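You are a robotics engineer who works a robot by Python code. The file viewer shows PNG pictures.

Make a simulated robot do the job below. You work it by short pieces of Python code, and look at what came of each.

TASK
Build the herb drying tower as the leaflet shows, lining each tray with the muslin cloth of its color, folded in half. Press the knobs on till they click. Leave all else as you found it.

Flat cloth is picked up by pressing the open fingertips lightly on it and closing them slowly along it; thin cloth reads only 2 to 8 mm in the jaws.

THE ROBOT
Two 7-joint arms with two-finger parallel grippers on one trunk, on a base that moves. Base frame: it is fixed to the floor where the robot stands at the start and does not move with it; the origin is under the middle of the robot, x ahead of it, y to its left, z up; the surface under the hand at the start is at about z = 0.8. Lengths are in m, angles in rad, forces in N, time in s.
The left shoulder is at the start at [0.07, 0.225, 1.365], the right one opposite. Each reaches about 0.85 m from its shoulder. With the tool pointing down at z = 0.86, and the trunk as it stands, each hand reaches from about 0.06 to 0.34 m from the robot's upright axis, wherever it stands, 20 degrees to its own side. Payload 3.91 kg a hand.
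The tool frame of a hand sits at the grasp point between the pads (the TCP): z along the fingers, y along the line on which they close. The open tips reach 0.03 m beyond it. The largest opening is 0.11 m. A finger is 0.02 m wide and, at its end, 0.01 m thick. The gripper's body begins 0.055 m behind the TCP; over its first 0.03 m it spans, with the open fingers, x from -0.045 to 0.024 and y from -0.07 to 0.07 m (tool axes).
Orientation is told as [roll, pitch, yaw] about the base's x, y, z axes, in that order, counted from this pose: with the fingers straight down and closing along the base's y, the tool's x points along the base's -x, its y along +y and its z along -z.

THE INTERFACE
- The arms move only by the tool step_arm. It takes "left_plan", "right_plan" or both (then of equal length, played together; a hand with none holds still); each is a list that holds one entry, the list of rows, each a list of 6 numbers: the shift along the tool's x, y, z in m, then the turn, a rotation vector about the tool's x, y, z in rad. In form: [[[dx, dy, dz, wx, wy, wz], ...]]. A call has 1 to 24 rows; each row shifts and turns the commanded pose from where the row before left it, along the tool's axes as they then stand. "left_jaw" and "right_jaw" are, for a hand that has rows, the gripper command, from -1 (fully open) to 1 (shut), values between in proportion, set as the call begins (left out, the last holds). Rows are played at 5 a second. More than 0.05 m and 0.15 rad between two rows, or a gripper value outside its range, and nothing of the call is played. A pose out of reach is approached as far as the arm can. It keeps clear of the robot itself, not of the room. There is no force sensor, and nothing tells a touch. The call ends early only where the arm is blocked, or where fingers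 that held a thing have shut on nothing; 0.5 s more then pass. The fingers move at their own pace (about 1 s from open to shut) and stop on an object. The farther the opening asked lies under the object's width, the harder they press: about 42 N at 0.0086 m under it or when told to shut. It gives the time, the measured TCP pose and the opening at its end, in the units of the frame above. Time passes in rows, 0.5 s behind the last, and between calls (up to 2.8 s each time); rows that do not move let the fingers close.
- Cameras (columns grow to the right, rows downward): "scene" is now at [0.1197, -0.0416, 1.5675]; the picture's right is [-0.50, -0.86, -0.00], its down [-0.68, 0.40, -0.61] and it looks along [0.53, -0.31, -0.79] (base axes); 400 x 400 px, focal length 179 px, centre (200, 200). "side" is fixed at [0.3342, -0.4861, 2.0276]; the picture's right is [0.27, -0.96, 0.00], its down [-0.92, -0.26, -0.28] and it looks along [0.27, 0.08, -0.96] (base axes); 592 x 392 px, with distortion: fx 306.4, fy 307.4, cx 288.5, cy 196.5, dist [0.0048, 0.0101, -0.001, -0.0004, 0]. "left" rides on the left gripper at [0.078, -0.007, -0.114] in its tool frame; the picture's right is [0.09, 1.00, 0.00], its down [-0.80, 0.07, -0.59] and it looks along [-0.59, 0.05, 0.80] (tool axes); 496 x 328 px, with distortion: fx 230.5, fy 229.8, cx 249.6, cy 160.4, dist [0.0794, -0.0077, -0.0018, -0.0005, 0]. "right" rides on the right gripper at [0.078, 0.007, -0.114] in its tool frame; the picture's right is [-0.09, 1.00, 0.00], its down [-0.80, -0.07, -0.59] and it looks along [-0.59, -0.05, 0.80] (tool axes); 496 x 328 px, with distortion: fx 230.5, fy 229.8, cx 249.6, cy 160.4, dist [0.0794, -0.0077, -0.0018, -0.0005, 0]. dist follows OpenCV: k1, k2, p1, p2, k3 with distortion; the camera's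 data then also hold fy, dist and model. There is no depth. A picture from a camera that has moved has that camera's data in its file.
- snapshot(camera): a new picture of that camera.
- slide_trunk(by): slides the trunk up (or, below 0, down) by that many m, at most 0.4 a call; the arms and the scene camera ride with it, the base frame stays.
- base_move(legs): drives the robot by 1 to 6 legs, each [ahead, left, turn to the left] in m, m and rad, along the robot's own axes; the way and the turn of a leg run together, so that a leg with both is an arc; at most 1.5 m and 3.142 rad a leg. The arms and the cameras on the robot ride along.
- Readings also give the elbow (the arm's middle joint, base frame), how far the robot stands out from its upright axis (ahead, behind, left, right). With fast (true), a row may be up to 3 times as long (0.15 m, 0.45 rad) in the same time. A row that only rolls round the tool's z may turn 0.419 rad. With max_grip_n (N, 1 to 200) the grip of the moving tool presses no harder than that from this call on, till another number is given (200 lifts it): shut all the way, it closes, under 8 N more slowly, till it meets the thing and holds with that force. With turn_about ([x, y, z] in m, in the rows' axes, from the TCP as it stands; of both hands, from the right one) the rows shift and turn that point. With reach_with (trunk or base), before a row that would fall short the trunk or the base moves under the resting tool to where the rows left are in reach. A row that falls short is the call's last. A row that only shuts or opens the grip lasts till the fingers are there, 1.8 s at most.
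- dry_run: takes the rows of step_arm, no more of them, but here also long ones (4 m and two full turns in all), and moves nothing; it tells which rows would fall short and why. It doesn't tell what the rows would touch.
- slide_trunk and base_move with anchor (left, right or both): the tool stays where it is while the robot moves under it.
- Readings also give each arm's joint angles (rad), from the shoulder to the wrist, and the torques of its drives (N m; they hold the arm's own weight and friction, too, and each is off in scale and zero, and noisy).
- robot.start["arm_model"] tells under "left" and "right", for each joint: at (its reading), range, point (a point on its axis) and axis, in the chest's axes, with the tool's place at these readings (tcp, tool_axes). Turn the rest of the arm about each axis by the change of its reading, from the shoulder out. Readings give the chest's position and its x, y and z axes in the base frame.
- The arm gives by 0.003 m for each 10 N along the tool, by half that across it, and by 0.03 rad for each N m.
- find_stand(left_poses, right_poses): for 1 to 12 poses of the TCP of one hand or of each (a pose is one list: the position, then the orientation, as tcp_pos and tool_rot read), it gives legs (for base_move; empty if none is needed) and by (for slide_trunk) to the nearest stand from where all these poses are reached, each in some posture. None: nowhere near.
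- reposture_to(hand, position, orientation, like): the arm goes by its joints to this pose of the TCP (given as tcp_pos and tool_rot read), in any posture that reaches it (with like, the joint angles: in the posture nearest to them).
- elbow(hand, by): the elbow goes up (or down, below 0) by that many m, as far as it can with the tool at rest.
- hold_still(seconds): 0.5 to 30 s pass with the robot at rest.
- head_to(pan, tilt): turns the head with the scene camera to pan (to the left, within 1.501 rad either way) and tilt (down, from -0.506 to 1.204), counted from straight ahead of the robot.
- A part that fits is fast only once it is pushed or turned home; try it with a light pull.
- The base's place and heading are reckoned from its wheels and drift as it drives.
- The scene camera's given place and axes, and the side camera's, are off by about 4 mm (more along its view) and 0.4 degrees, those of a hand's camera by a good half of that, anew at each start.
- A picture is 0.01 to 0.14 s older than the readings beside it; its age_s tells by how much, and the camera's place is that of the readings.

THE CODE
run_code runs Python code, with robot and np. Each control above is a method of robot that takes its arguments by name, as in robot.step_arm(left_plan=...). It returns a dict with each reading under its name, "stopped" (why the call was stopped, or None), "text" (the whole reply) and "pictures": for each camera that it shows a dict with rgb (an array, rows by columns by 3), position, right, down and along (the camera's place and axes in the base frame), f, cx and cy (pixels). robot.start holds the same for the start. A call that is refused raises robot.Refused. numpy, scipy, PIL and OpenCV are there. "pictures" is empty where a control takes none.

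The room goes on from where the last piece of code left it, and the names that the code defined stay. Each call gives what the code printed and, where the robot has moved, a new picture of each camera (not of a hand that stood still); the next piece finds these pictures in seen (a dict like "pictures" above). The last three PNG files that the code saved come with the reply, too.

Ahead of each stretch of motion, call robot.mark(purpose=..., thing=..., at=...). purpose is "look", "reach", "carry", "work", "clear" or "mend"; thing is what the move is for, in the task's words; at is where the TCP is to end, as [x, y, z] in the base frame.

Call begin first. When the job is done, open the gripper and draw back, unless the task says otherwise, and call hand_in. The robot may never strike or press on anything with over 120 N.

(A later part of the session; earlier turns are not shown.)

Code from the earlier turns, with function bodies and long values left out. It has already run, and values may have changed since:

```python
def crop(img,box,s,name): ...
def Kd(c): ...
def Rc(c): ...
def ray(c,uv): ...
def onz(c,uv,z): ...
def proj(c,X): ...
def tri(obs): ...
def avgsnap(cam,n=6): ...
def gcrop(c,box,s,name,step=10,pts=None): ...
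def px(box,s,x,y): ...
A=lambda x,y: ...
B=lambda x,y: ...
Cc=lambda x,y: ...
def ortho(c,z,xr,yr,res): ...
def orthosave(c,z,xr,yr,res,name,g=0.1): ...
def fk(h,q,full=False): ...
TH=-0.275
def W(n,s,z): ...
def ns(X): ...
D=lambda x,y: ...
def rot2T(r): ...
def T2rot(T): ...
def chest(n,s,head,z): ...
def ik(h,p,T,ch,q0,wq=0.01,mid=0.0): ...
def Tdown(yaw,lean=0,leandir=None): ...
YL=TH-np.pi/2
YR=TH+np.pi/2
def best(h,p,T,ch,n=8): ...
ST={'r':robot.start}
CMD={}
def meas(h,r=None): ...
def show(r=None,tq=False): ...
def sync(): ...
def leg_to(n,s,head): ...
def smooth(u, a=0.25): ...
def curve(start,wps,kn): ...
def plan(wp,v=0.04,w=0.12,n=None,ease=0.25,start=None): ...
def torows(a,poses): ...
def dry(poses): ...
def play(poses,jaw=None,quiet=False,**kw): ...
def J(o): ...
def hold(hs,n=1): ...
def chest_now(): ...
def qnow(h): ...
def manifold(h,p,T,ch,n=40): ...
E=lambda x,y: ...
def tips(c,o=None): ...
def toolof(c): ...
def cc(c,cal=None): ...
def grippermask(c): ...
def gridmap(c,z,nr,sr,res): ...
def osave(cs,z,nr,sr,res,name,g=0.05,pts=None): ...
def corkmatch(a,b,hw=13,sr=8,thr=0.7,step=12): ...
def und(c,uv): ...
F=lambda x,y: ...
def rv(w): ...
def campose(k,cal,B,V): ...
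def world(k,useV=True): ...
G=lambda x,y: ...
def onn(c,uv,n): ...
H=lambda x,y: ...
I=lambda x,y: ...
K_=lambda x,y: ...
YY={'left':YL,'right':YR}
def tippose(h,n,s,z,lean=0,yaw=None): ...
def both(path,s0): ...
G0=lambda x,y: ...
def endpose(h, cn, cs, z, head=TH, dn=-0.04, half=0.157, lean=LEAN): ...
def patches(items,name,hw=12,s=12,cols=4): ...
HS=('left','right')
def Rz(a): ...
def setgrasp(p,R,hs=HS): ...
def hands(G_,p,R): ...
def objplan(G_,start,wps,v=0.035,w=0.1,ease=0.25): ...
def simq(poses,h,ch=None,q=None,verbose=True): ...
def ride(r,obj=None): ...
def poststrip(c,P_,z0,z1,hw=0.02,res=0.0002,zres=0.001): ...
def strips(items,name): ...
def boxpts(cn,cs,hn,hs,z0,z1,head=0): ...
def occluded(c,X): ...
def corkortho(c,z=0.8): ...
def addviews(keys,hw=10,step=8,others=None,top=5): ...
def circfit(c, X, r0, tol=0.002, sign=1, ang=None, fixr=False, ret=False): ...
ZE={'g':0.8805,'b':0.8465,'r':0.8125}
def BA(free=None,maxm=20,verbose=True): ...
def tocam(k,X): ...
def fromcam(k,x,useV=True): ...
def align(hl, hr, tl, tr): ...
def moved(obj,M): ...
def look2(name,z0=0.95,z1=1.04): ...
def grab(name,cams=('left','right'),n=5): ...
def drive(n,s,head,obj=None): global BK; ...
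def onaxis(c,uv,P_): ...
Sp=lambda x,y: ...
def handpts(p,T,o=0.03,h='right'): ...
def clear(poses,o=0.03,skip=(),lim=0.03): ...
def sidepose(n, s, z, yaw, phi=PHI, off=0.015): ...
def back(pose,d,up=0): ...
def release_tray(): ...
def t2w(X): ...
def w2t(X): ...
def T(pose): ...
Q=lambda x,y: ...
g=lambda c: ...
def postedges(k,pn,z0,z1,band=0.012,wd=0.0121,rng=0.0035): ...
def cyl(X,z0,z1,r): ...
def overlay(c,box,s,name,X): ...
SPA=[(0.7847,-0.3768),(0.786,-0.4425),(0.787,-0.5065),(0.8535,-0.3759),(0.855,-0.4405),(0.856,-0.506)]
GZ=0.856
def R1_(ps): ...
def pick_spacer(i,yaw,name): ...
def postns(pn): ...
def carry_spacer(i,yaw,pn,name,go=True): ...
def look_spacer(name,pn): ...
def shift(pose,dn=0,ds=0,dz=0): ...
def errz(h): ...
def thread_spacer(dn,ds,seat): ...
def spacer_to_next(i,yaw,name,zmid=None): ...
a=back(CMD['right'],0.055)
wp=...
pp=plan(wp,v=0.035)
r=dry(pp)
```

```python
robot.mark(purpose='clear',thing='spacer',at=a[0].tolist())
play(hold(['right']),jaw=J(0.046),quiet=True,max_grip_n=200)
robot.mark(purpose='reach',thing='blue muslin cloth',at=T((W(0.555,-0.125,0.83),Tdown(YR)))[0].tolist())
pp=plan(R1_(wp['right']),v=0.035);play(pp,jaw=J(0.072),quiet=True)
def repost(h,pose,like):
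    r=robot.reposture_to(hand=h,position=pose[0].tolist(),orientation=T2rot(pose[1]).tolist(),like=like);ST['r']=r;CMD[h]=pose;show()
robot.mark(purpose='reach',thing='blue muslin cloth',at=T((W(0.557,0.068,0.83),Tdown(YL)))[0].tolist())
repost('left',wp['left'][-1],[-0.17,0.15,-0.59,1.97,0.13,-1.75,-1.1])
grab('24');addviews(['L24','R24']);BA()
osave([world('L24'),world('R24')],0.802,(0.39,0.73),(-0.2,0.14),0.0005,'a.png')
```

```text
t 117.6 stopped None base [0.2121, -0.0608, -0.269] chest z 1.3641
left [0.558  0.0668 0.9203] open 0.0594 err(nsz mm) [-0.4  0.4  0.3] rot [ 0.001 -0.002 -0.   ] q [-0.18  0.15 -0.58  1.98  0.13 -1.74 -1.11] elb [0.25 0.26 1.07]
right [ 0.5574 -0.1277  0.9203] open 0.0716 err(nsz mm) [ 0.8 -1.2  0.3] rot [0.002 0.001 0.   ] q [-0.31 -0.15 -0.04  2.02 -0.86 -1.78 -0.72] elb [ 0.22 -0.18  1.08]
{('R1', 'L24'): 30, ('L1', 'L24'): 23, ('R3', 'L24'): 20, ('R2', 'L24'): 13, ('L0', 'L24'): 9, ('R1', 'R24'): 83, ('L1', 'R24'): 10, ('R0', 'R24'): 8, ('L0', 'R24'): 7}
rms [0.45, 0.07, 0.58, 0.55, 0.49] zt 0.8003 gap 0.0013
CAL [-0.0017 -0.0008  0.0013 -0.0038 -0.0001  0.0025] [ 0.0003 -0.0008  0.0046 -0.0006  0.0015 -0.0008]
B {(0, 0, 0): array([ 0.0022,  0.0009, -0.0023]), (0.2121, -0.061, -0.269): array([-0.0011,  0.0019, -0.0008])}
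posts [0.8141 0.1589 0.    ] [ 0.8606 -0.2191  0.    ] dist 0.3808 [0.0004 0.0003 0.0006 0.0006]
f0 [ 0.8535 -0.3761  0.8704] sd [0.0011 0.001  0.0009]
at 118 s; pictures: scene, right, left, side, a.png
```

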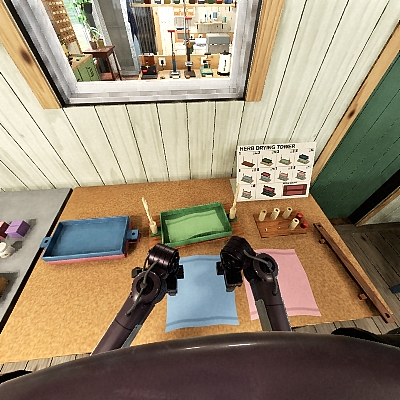

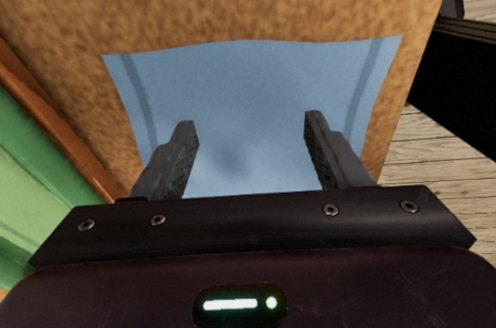

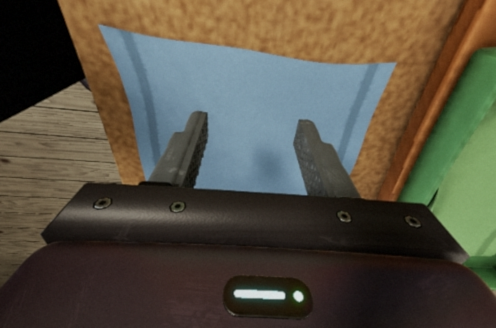

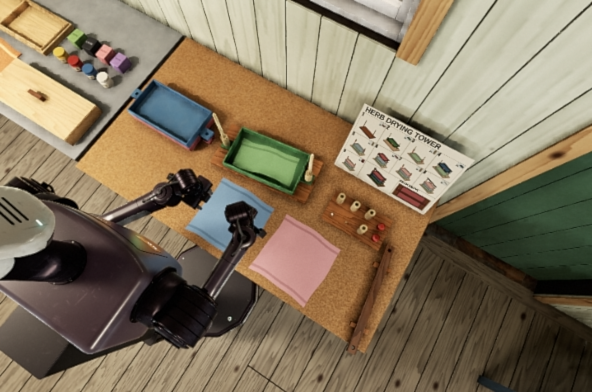

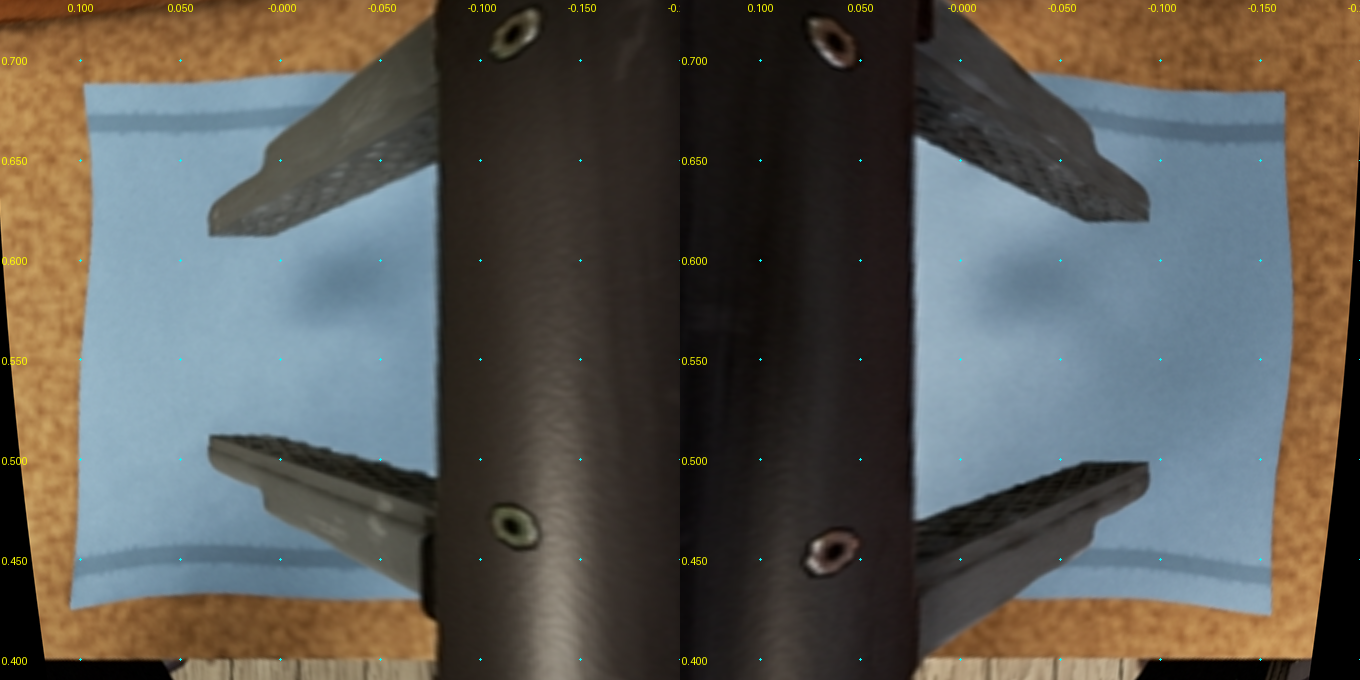

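```python
def pinch(tg,name,op=0.072):
    wp={h:[T((W(*tg[h],0.86),Tdown(YY[h]))),T((W(*tg[h],0.8297),Tdown(YY[h])))] for h in HS}
    pp=plan(wp,v=0.018,ease=0.35);r=dry(pp)
    if 'every row' not in r['text']: return
    play(pp,jaw=J(op))
    play(hold(HS,23),jaw=1,max_grip_n=7.9)
    play(hold(HS,1),jaw=1,max_grip_n=7.9)
    a,b=grab(name);gcrop(a,(0,20,496,220),2.5,'a.png',step=20);gcrop(b,(0,20,496,220),2.5,'b.png',step=20)
robot.mark(purpose='reach',thing='blue muslin cloth',at=T((W(0.56,0.064,0.83),Tdown(YL)))[0].tolist())
tg={'left':(0.560,0.064),'right':(0.5555,-0.127)}
pinch(tg,'25')
```

```text
8 rows: every row is in reach
t 119.5 stopped None base [0.2121, -0.0608, -0.269] chest z 1.3644
left [0.5611 0.062  0.8313] open 0.0725 err(nsz mm) [-0.4 -0.7  1.6] rot [ 0.001 -0.002  0.002] q [-0.19  0.11 -0.56  1.72  0.11 -1.5  -1.11] elb [0.25 0.25 1.07]
right [ 0.5579 -0.1301  0.8315] open 0.0714 err(nsz mm) [ 0.8 -1.8  1.8] rot [ 0.001 -0.002 -0.002] q [-0.24  0.13 -0.22  1.76 -0.79 -1.46 -0.53] elb [ 0.24 -0.26  1.07]
t 129.1 stopped None base [0.2121, -0.0608, -0.269] chest z 1.3642
left [0.5618 0.062  0.8313] open 0.0025 err(nsz mm) [ 0.3 -0.7  1.6] rot [-0.001 -0.002 -0.002] q [-0.19  0.11 -0.56  1.72  0.1  -1.5  -1.11] elb [0.25 0.25 1.07]
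right [ 0.5581 -0.1289  0.8318] open 0.004 err(nsz mm) [ 0.9 -0.6  2.1] rot [ 0.006 -0.004 -0.002] q [-0.24  0.13 -0.22  1.76 -0.79 -1.46 -0.53] elb [ 0.24 -0.26  1.07]
t 129.4 stopped None base [0.2121, -0.0608, -0.269] chest z 1.3642
left [0.5618 0.062  0.8313] open 0.0025 err(nsz mm) [ 0.3 -0.7  1.6] rot [-0.001 -0.002 -0.002] q [-0.19  0.11 -0.56  1.72  0.1  -1.5  -1.11] elb [0.25 0.25 1.07]
right [ 0.5581 -0.1289  0.8318] open 0.004 err(nsz mm) [ 0.9 -0.6  2.1] rot [ 0.006 -0.004 -0.002] q [-0.24  0.13 -0.22  1.76 -0.79 -1.46 -0.53] elb [ 0.24 -0.26  1.07]
at 129 s; pictures: scene, right, left, side, a.png, b.png
```

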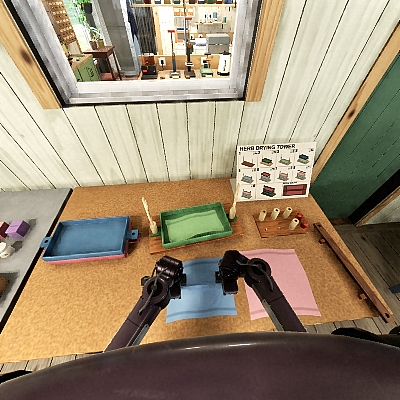

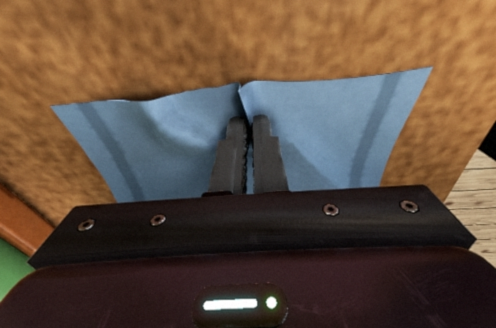

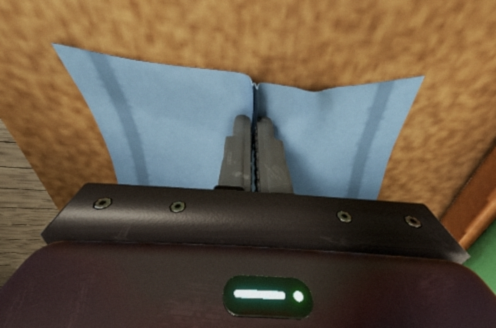

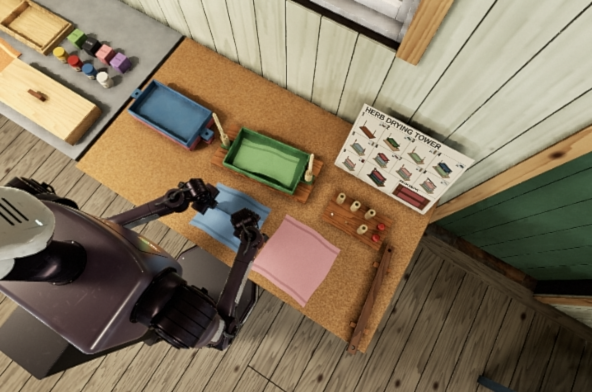

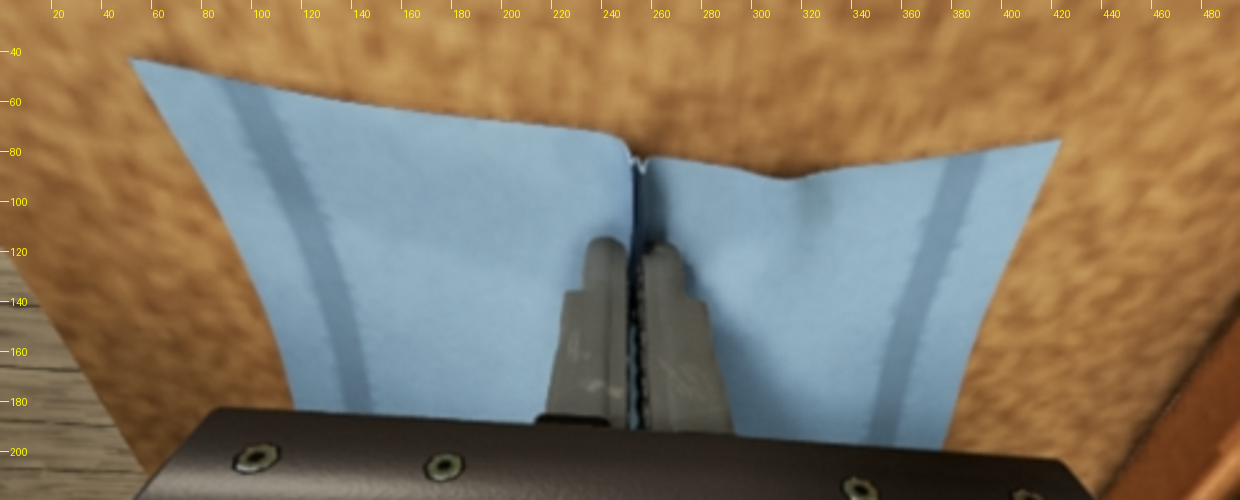

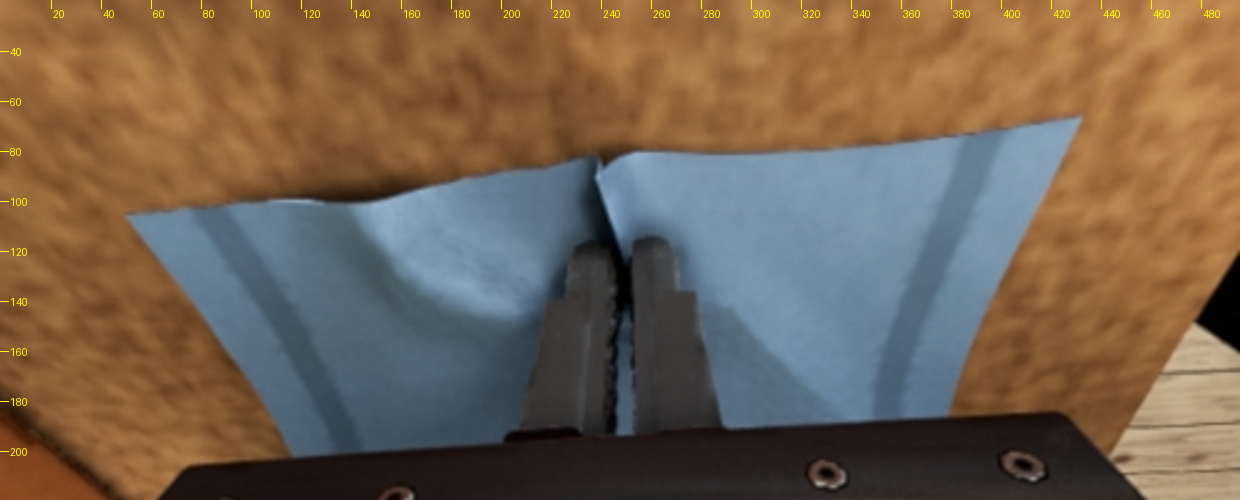

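```python
print(ns(onz(world('L25'),[(51,42.5),(423.5,75)],0.802)),ns(onz(world('R25'),[(50,105),(432.5,66)],0.802)))
C25,=grab('25',('scene',));osave([C25],0.802,(0.39,0.73),(-0.2,0.14),0.0005,'a.png')
```

```text
[[0.4506 0.1048 0.802 ]
 [0.6571 0.1057 0.802 ]] [[ 0.6758 -0.1534  0.802 ]
 [ 0.4516 -0.157   0.802 ]]
at 129 s; pictures: a.png
```

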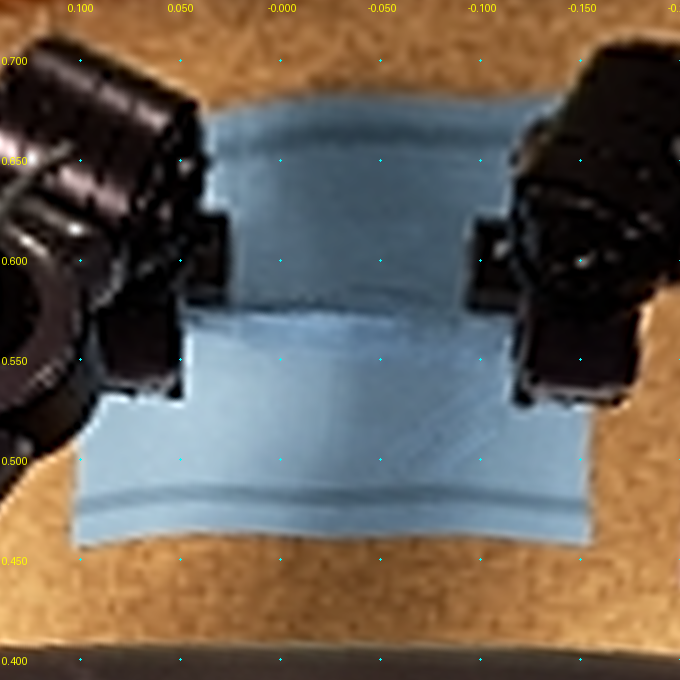

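```python
def tipof(pose): return ns(pose[0]+0.03*pose[1][:,2])
def both2(path,s0):
    return {h:[T(tippose(h,n,s0[h]+ds,z,l)) for n,ds,z,l in path] for h in s0}
s0={'left':0.064,'right':-0.127}
robot.mark(purpose='carry',thing='blue muslin cloth',at=tippose('left',0.757,0.54,0.851,0.3)[0].tolist())
pp=plan(both2([(0.558,0,0.86,0.0),(0.57,0.01,0.94,0.12),(0.60,0.035,0.99,0.3)],s0),v=0.035);r=dry(pp)
if 'every row' in r['text']:
    play(pp,jaw=1,max_grip_n=15)
    if min(ST['r']['left_opening'],ST['r']['right_opening'])>0.001:
        drive(0.215,0.315,TH)
        a,b=grab('26');gcrop(a,(0,0,496,220),2.5,'a.png',step=20);gcrop(b,(0,0,496,220),2.5,'b.png',step=20)
```

```text
8 rows: every row is in reach
t 131.7 stopped None base [0.2121, -0.0608, -0.269] chest z 1.3647
left [0.5921 0.098  1.0196] open 0.0023 err(nsz mm) [-0.4  0.3  0.9] rot [-0.003  0.003 -0.001] q [-0.13  0.34 -0.59  2.28  0.13 -1.74 -1.04] elb [0.27 0.31 1.08]
right [ 0.5932 -0.0942  1.0192] open 0.0019 err(nsz mm) [ 0.4 -0.9  0.5] rot [-0.    -0.    -0.002] q [-0.24 -0.04 -0.25  2.24 -0.83 -1.79 -0.55] elb [ 0.24 -0.21  1.07]
t 134.5 stopped None base [0.2943, 0.2485, -0.272] chest z 1.3647
left [0.5864 0.418  1.0189] open 0.0023 err(nsz mm) [0.  0.2 0.4] rot [-0.002  0.004 -0.002] q [-0.13  0.34 -0.59  2.28  0.13 -1.74 -1.04] elb [0.27 0.63 1.08]
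right [0.5863 0.2264 1.0189] open 0.0019 err(nsz mm) [ 0.8 -0.4  0.2] rot [-0.001  0.002 -0.001] q [-0.24 -0.04 -0.25  2.24 -0.83 -1.8  -0.55] elb [0.24 0.11 1.07]
at 135 s; pictures: scene, right, left, side, a.png, b.png
```

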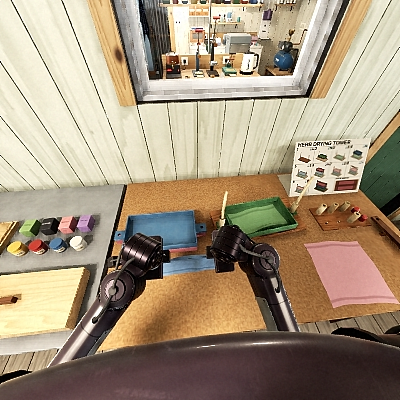

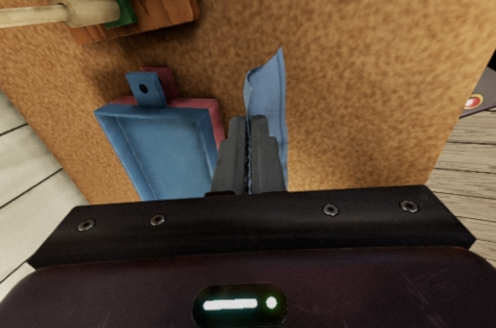

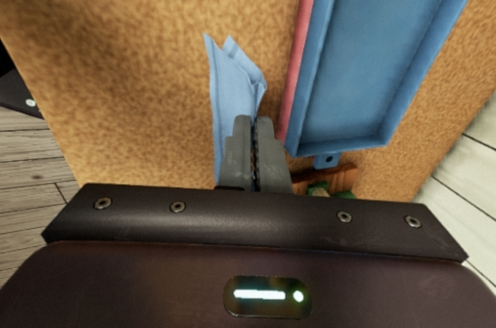

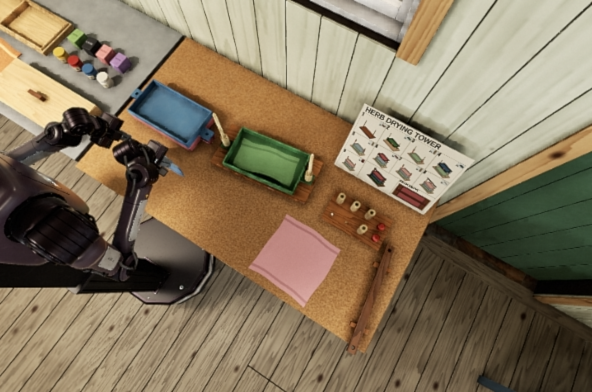

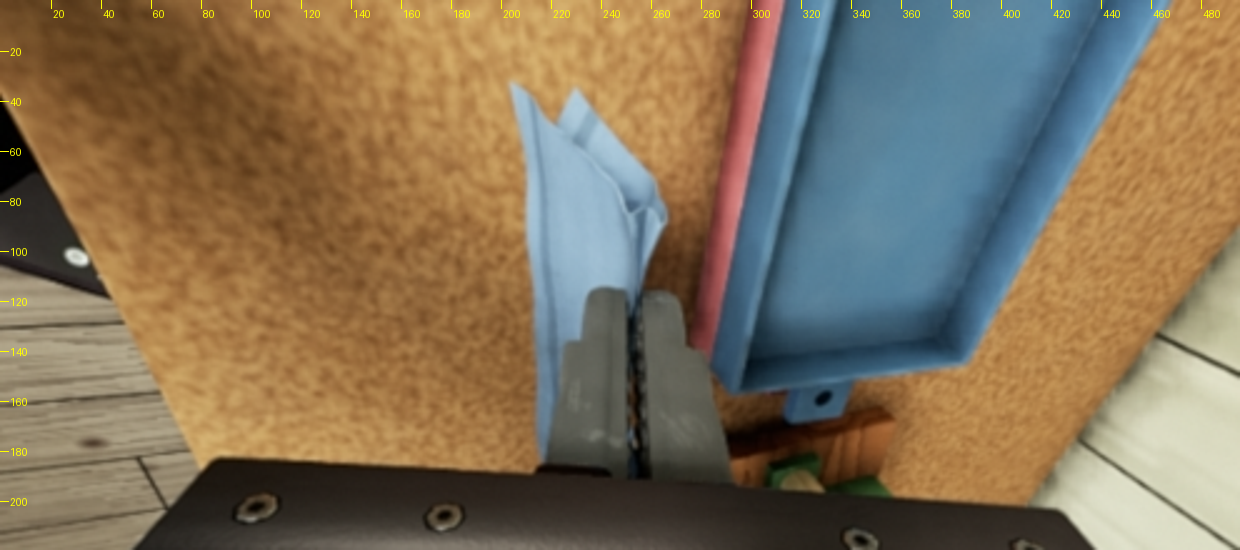

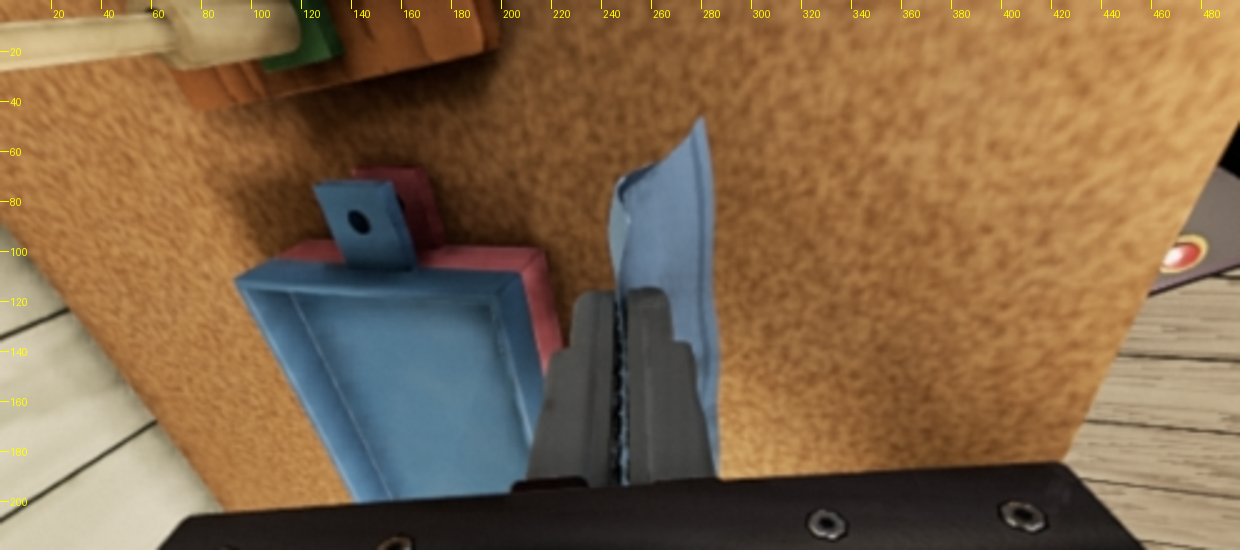

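```python
addviews(['L26','R26']);BA()
print(ns(circfit(world('R26'),W(0.8049,0.2535,ZE['b']),0.007,tol=0.003)[0]),ns(circfit(world('L26'),W(0.8049,0.2535,ZE['b']),0.007,tol=0.003)[0]))
def laypath(ds,dz,nend=0.756):
    up=[(0.68,ds-0.04,1.03+dz,0.42),(0.80,ds,1.04+dz,0.5),(0.895,ds,1.032+dz,0.5),(0.916,ds,1.012+dz,0.5)]
    lay=[(0.910,ds,0.990+dz,0.5),(0.882,ds,0.965+dz,0.5),(0.83,ds,0.935+dz,0.5),(0.785,ds,0.903+dz,0.42),(nend,ds,0.885+dz,0.3)]
    return up,lay
up,lay=laypath(0.4705,-0.034)
p1=plan(both2(up,s0),v=0.033,ease=0.3);p2=plan(both2(lay,s0),v=0.02,start={h:p1[h][-1] for h in HS})
pp={h:p1[h]+p2[h] for h in HS};r=dry(pp);clear(pp,0.003,skip=('stack',))
if 'every row' in r['text']:
    play(p1,quiet=True);play(p2)
    a,b=grab('27');gcrop(a,(0,0,496,220),2.5,'a.png',step=20);gcrop(b,(0,0,496,220),2.5,'b.png',step=20)
```

```text
{('L11', 'L26'): 349, ('L12', 'L26'): 256, ('L13', 'L26'): 241, ('R6', 'L26'): 162, ('R7', 'L26'): 66, ('L26', 'R26'): 788, ('L11', 'R26'): 497, ('L12', 'R26'): 350, ('L13', 'R26'): 333, ('R6', 'R26'): 172}
rms [0.44, 0.07, 0.57, 0.55, 0.48] zt 0.8004 gap 0.0013
CAL [-0.0016 -0.0009  0.0013 -0.004  -0.0004  0.0024] [ 0.0002 -0.0007  0.0045 -0.0004  0.0016 -0.0007]
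B {(0, 0, 0): array([ 0.0022,  0.0009, -0.0024]), (0.2121, -0.061, -0.269): array([-0.0011,  0.002 , -0.0008]), (0.2943, 0.2485, -0.272): array([ 0.0007, -0.    , -0.001 ])}
posts [0.814  0.1589 0.    ] [ 0.8604 -0.2191  0.    ] dist 0.3809 [0.0004 0.0003 0.0006 0.0005]
f0 [ 0.8533 -0.3761  0.8704] sd [0.0011 0.0009 0.0009]
[0.805  0.2539 0.8465] [0.805  0.2541 0.8465]
30 rows: every row is in reach
left clear {'stackears': (0.015, 27, 17)}
right clear {'stackears': (0.015, 27, 3)}
t 143.5 stopped None base [0.2944, 0.2485, -0.272] chest z 1.3647
left [0.7464 0.5335 0.8796] open 0.0023 err(nsz mm) [ 0.1 -1.3 -0.1] rot [-0.001  0.005 -0.   ] q [ 0.07  0.   -0.03  1.55  0.02 -1.32 -1.55] elb [0.33 0.54 1.07]
right [0.747  0.3425 0.8799] open 0.0021 err(nsz mm) [ 0.5 -1.4  0.2] rot [ 0.001  0.005 -0.004] q [ 0.44  0.02 -0.75  1.22 -0.42 -1.29 -0.42] elb [0.43 0.1  1.1 ]
at 144 s; pictures: scene, right, left, side, a.png, b.png
```

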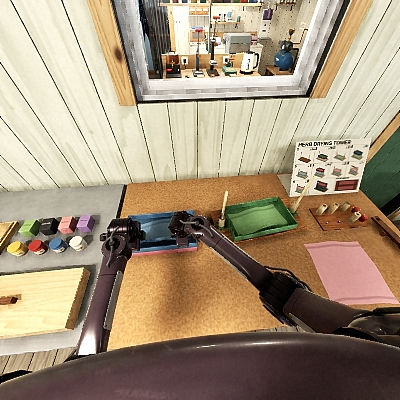

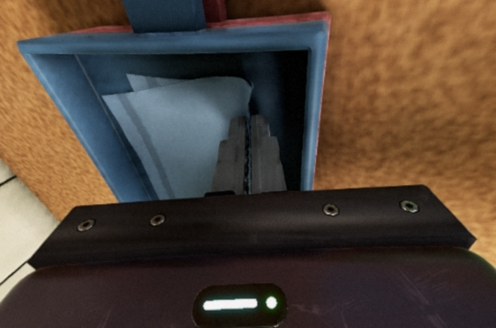

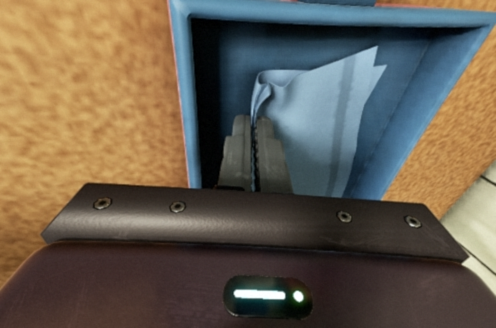

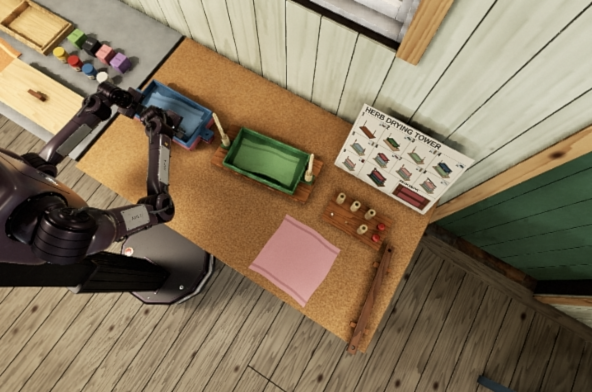

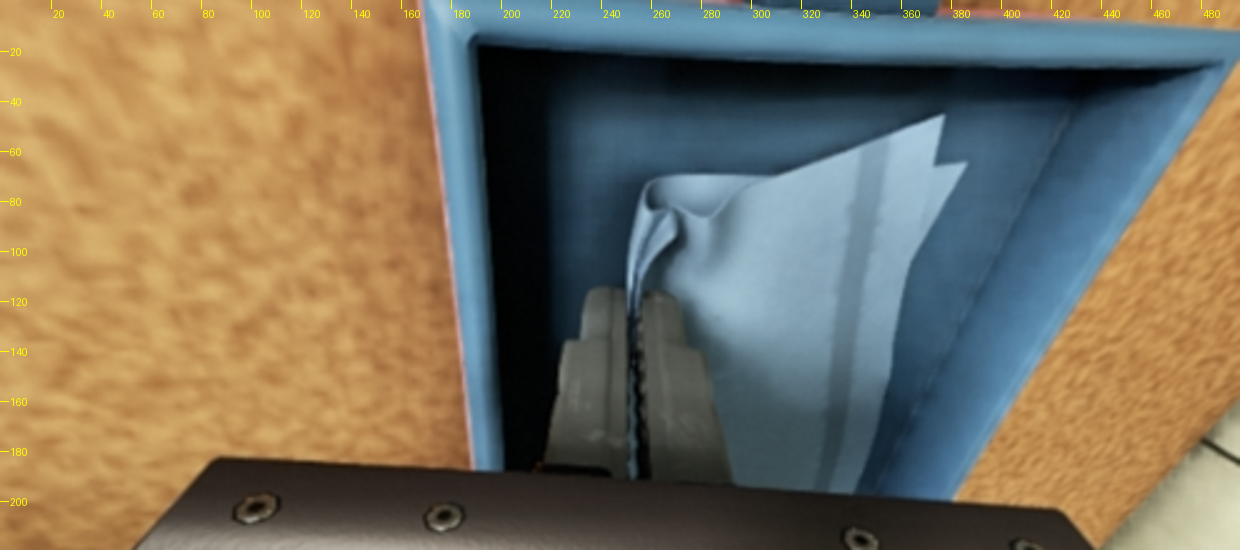

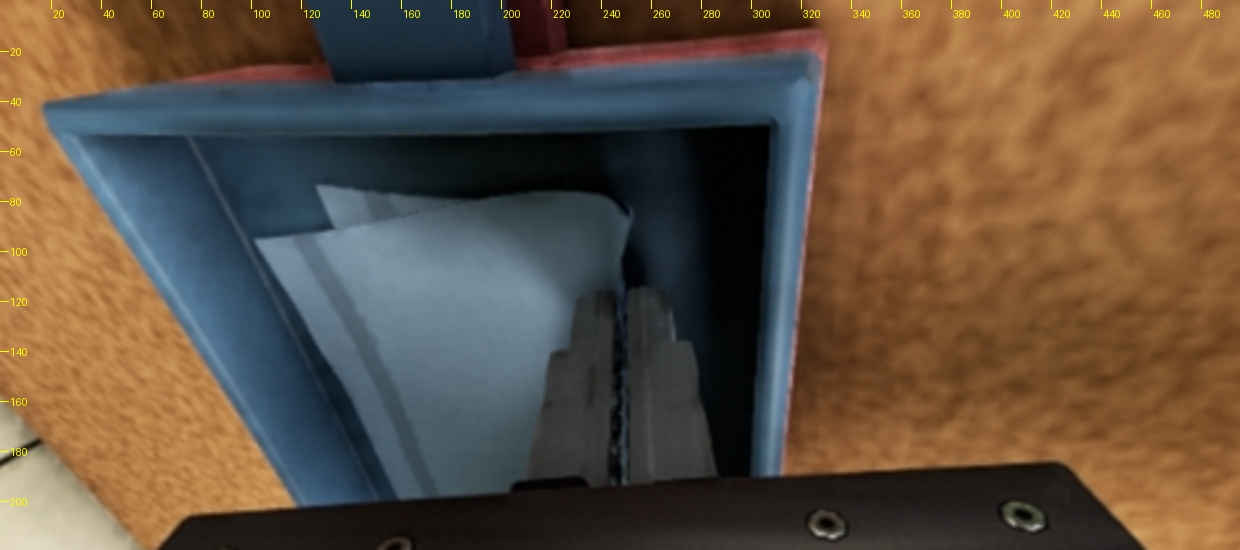

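```python
wl,wr=world('L27'),world('R27')
a=onz(wl,[G0(945,114),G0(968,162)],0.843);b=onz(wr,[G0(255,239),G0(316,185)],0.843)
print(ns(a),ns(b),np.linalg.norm(a[0]-a[1]),np.linalg.norm(b[0]-b[1]))
osave([wl,wr],0.843,(0.70,0.91),(0.27,0.62),0.0005,'a.png')
```

```text
[[0.8427 0.5844 0.843 ]
 [0.8574 0.5722 0.843 ]] [[0.8802 0.3262 0.843 ]
 [0.848  0.3091 0.843 ]] 0.01910846472259437 0.03645493093682516
at 144 s; pictures: a.png
```

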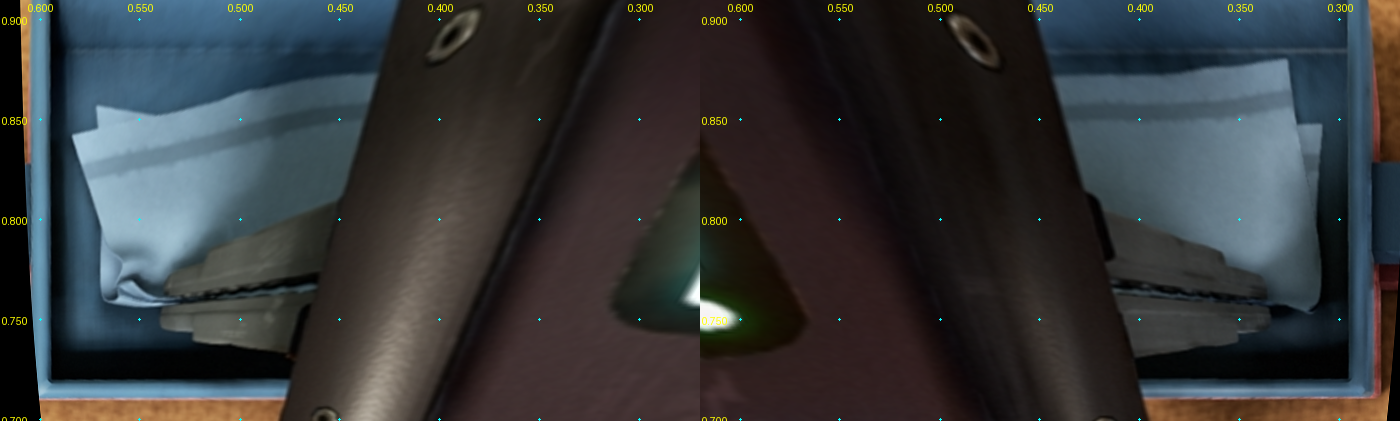

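```python
sync()
robot.mark(purpose='mend',thing='blue muslin cloth',at=T(tippose('right',0.755,0.345,0.8435,0.12))[0].tolist())
p1=plan(R1_([T(tippose('right',0.747,0.3435,0.881,0.3)),T(tippose('right',0.765,0.345,0.887,0.2))]),v=0.015)
p2=plan(R1_([T(tippose('right',0.787,0.346,0.875,0.12)),T(tippose('right',0.788,0.346,0.8435,0.12))]),v=0.01,start={'right':p1['right'][-1]})
r=dry(R1_(p1['right']+p2['right']))
if 'every row' in r['text']:
    play(R1_([CMD['right']]*3+p1['right']),jaw=J(0.019),max_grip_n=200,quiet=True)
    a,=grab('28',('right',));gcrop(a,(0,0,496,220),2.5,'b.png',step=20)
    play(p2,jaw=1,quiet=True);show(tq=True)
    a,=grab('29',('right',));gcrop(a,(0,0,496,220),2.5,'a.png',step=20)
```

```text
13 rows: every row is in reach
t 147.7 stopped None base [0.2944, 0.2485, -0.272] chest z 1.3647
left [0.7464 0.5336 0.8796] open 0.0023 err(nsz mm) [0.1 0.1 0. ] rot [0. 0. 0.] q [ 0.07  0.   -0.03  1.55  0.02 -1.32 -1.55] elb [0.33 0.54 1.07]
   tq [10.45, -0.82, 0.46, 8.71, 0.07, 0.31, 0.11]
right [0.7837 0.3474 0.8732] open 0.0 err(nsz mm) [-0.   1.  -0.1] rot [-0.003 -0.003  0.007] q [ 0.61 -0.16 -0.54  0.85 -0.47 -1.31 -0.57] elb [0.47 0.15 1.13]
   tq [14.64, -5.28, 1.34, 7.93, 0.19, -0.04, 0.0]
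at 148 s; pictures: scene, right, side, b.png, a.png
```

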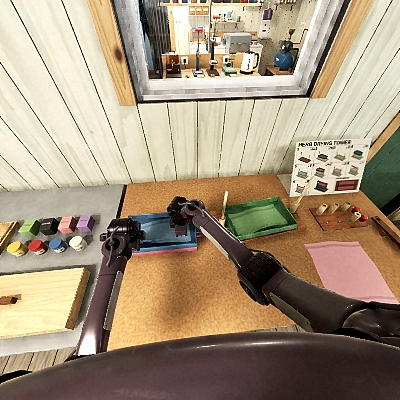

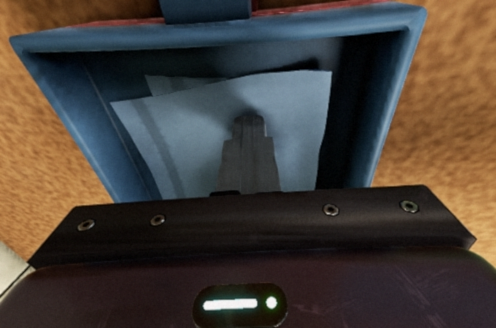

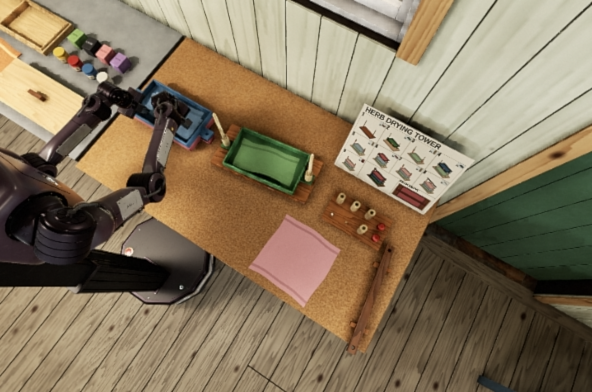

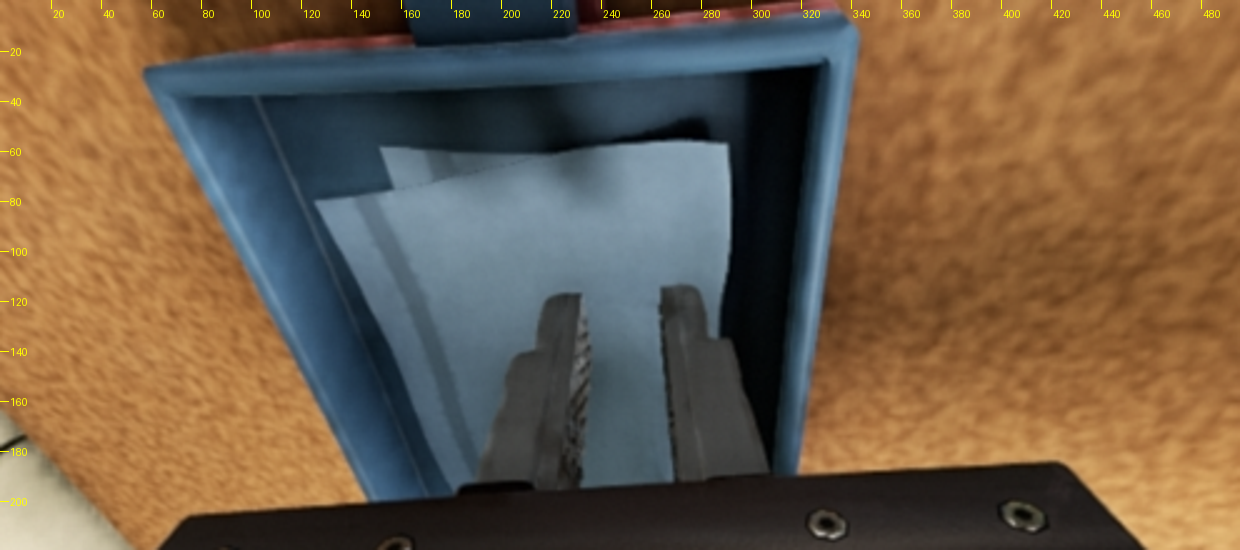

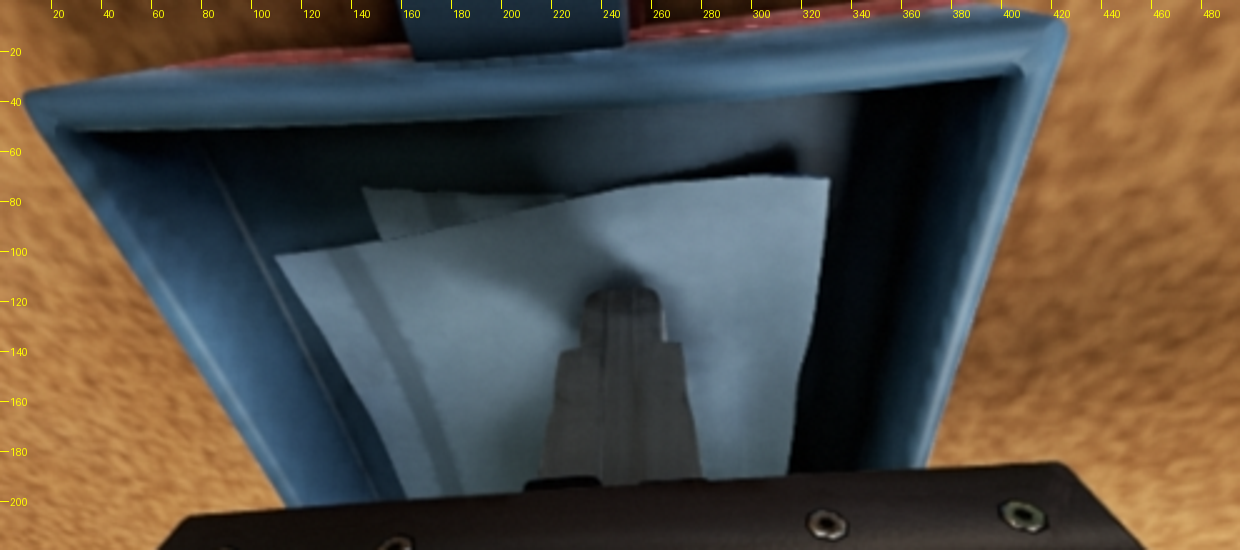

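```python
w=world('R29');print(ns(onz(w,[G0(274,256),G0(361,186),G0(829,179)],0.843)))
c=CMD['right']
play(R1_([shift(c,0,0,-0.001),shift(c,-0.003,-0.0005,-0.0012),shift(c,-0.006,-0.001,-0.0012),shift(c,-0.009,-0.0015,-0.0012),shift(c,-0.012,-0.002,-0.0012)]),quiet=True);show(tq=True)
a,=grab('30',('right',));gcrop(a,(0,0,496,220),2.5,'a.png',step=20)
osave([world('R29'),world('R30')],0.843,(0.70,0.91),(0.27,0.45),0.0003,'b.png',g=0.02)
```

```text
[[0.8812 0.3265 0.843 ]
 [0.8498 0.309  0.843 ]
 [0.739  0.3119 0.843 ]]
t 149.1 stopped None base [0.2944, 0.2485, -0.272] chest z 1.3647
left [0.7464 0.5335 0.8797] open 0.0023 err(nsz mm) [0.  0.  0.1] rot [0. 0. 0.] q [ 0.07  0.   -0.03  1.55  0.02 -1.32 -1.55] elb [0.33 0.54 1.07]
   tq [10.99, -0.52, 0.52, 8.46, 0.06, 0.35, 0.06]
right [0.7717 0.3446 0.8722] open 0.0 err(nsz mm) [-0.   0.2  0.1] rot [-0.003 -0.003  0.007] q [ 0.56 -0.14 -0.55  0.92 -0.49 -1.33 -0.55] elb [0.46 0.15 1.12]
   tq [14.87, -6.12, 1.3, 7.46, 0.25, 0.05, -0.03]
at 149 s; pictures: scene, right, side, a.png, b.png
```

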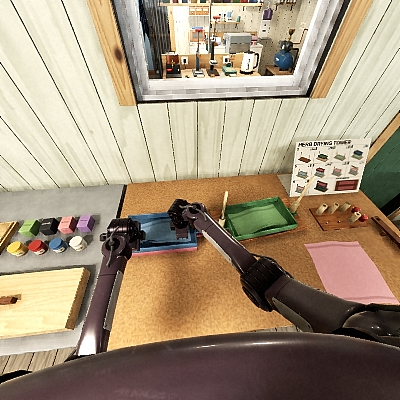

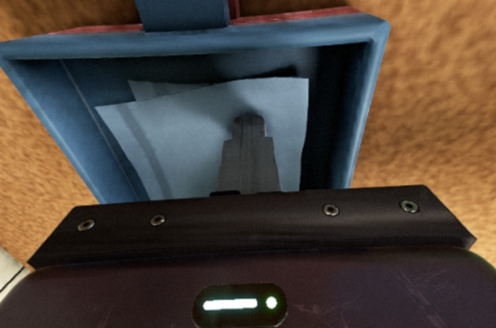

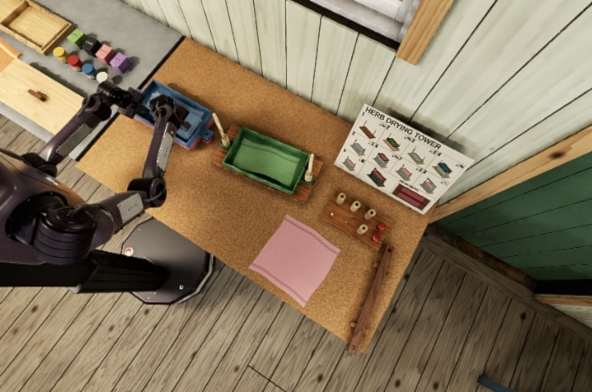

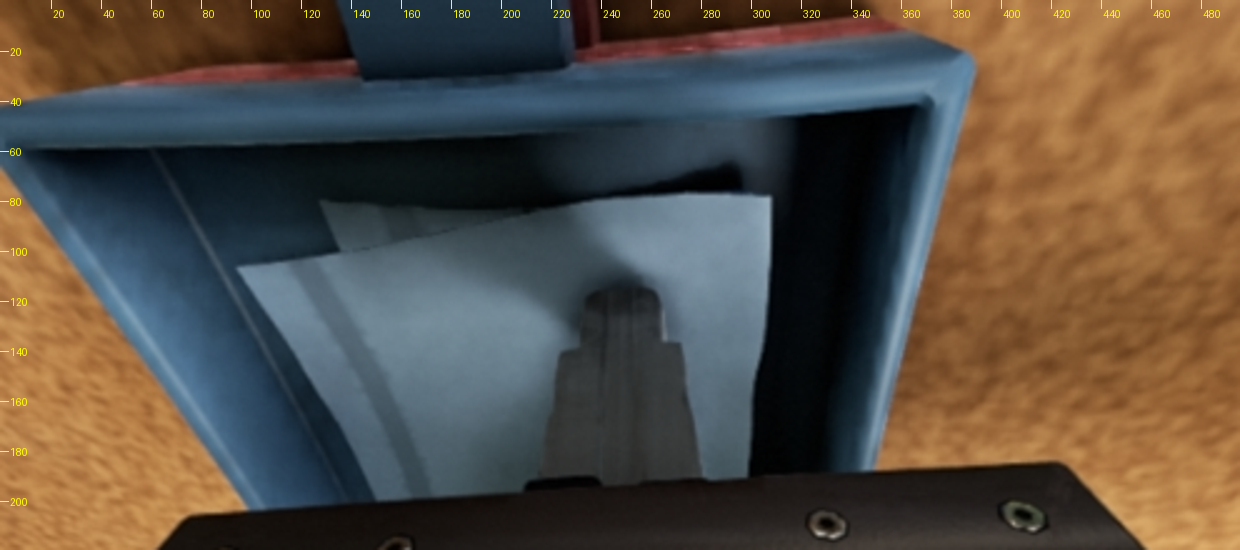

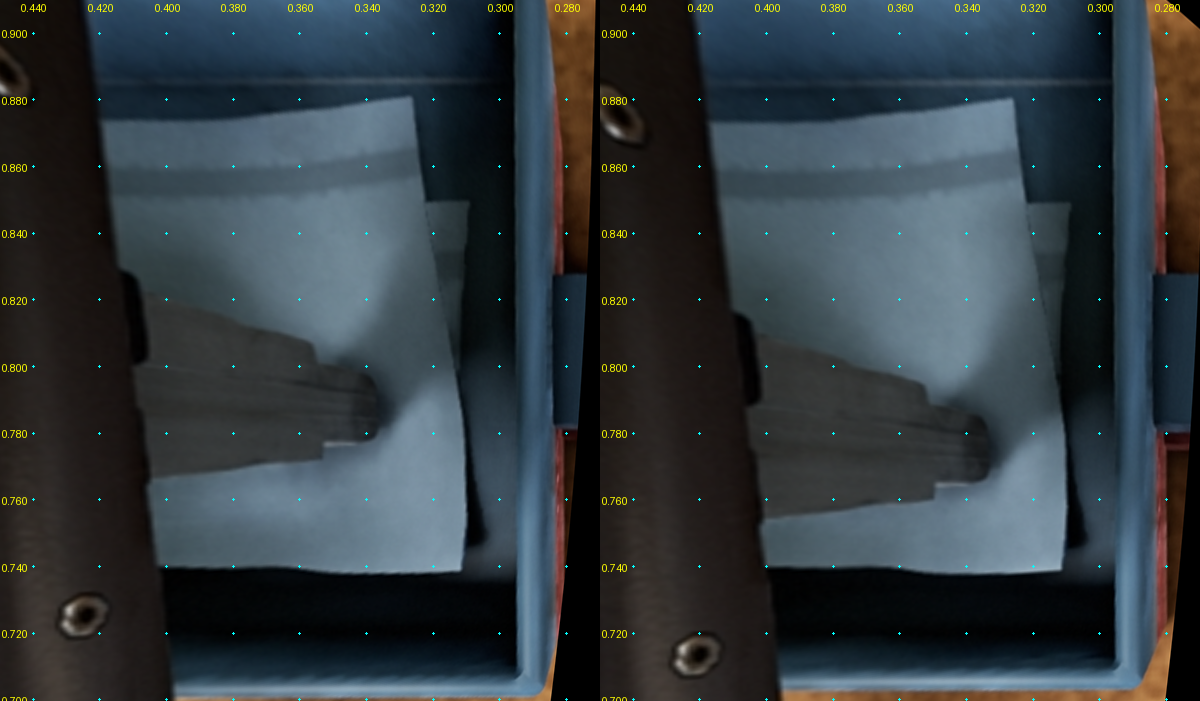

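```python
c=CMD['right']
play(R1_([shift(c,0.007,0.001,0.001),shift(c,0.014,0.002,0.001),shift(c,0.014,0.002,-0.001),shift(c,0.014,0.002,-0.0023)]),quiet=True);show(tq=True);print(tipof(meas('right')))
a,=grab('31',('right',));gcrop(a,(150,50,350,170),5,'a.png',step=20)
```

```text
t 150.1 stopped None base [0.2944, 0.2485, -0.272] chest z 1.3648
left [0.7461 0.5337 0.8798] open 0.0023 err(nsz mm) [-0.2  0.1  0.2] rot [0. 0. 0.] q [ 0.06  0.   -0.03  1.55  0.02 -1.32 -1.55] elb [0.33 0.54 1.07]
   tq [10.94, -0.96, 0.7, 7.9, 0.1, 0.44, 0.1]
right [0.786  0.3464 0.871 ] open 0.0 err(nsz mm) [0.2 0.  1.2] rot [-0.003 -0.003  0.007] q [ 0.62 -0.16 -0.55  0.82 -0.47 -1.3  -0.57] elb [0.47 0.15 1.14]
   tq [14.63, -5.47, 1.26, 6.46, 0.22, 0.09, -0.09]
[0.7897 0.3464 0.8412]
at 150 s; pictures: scene, right, side, a.png
```

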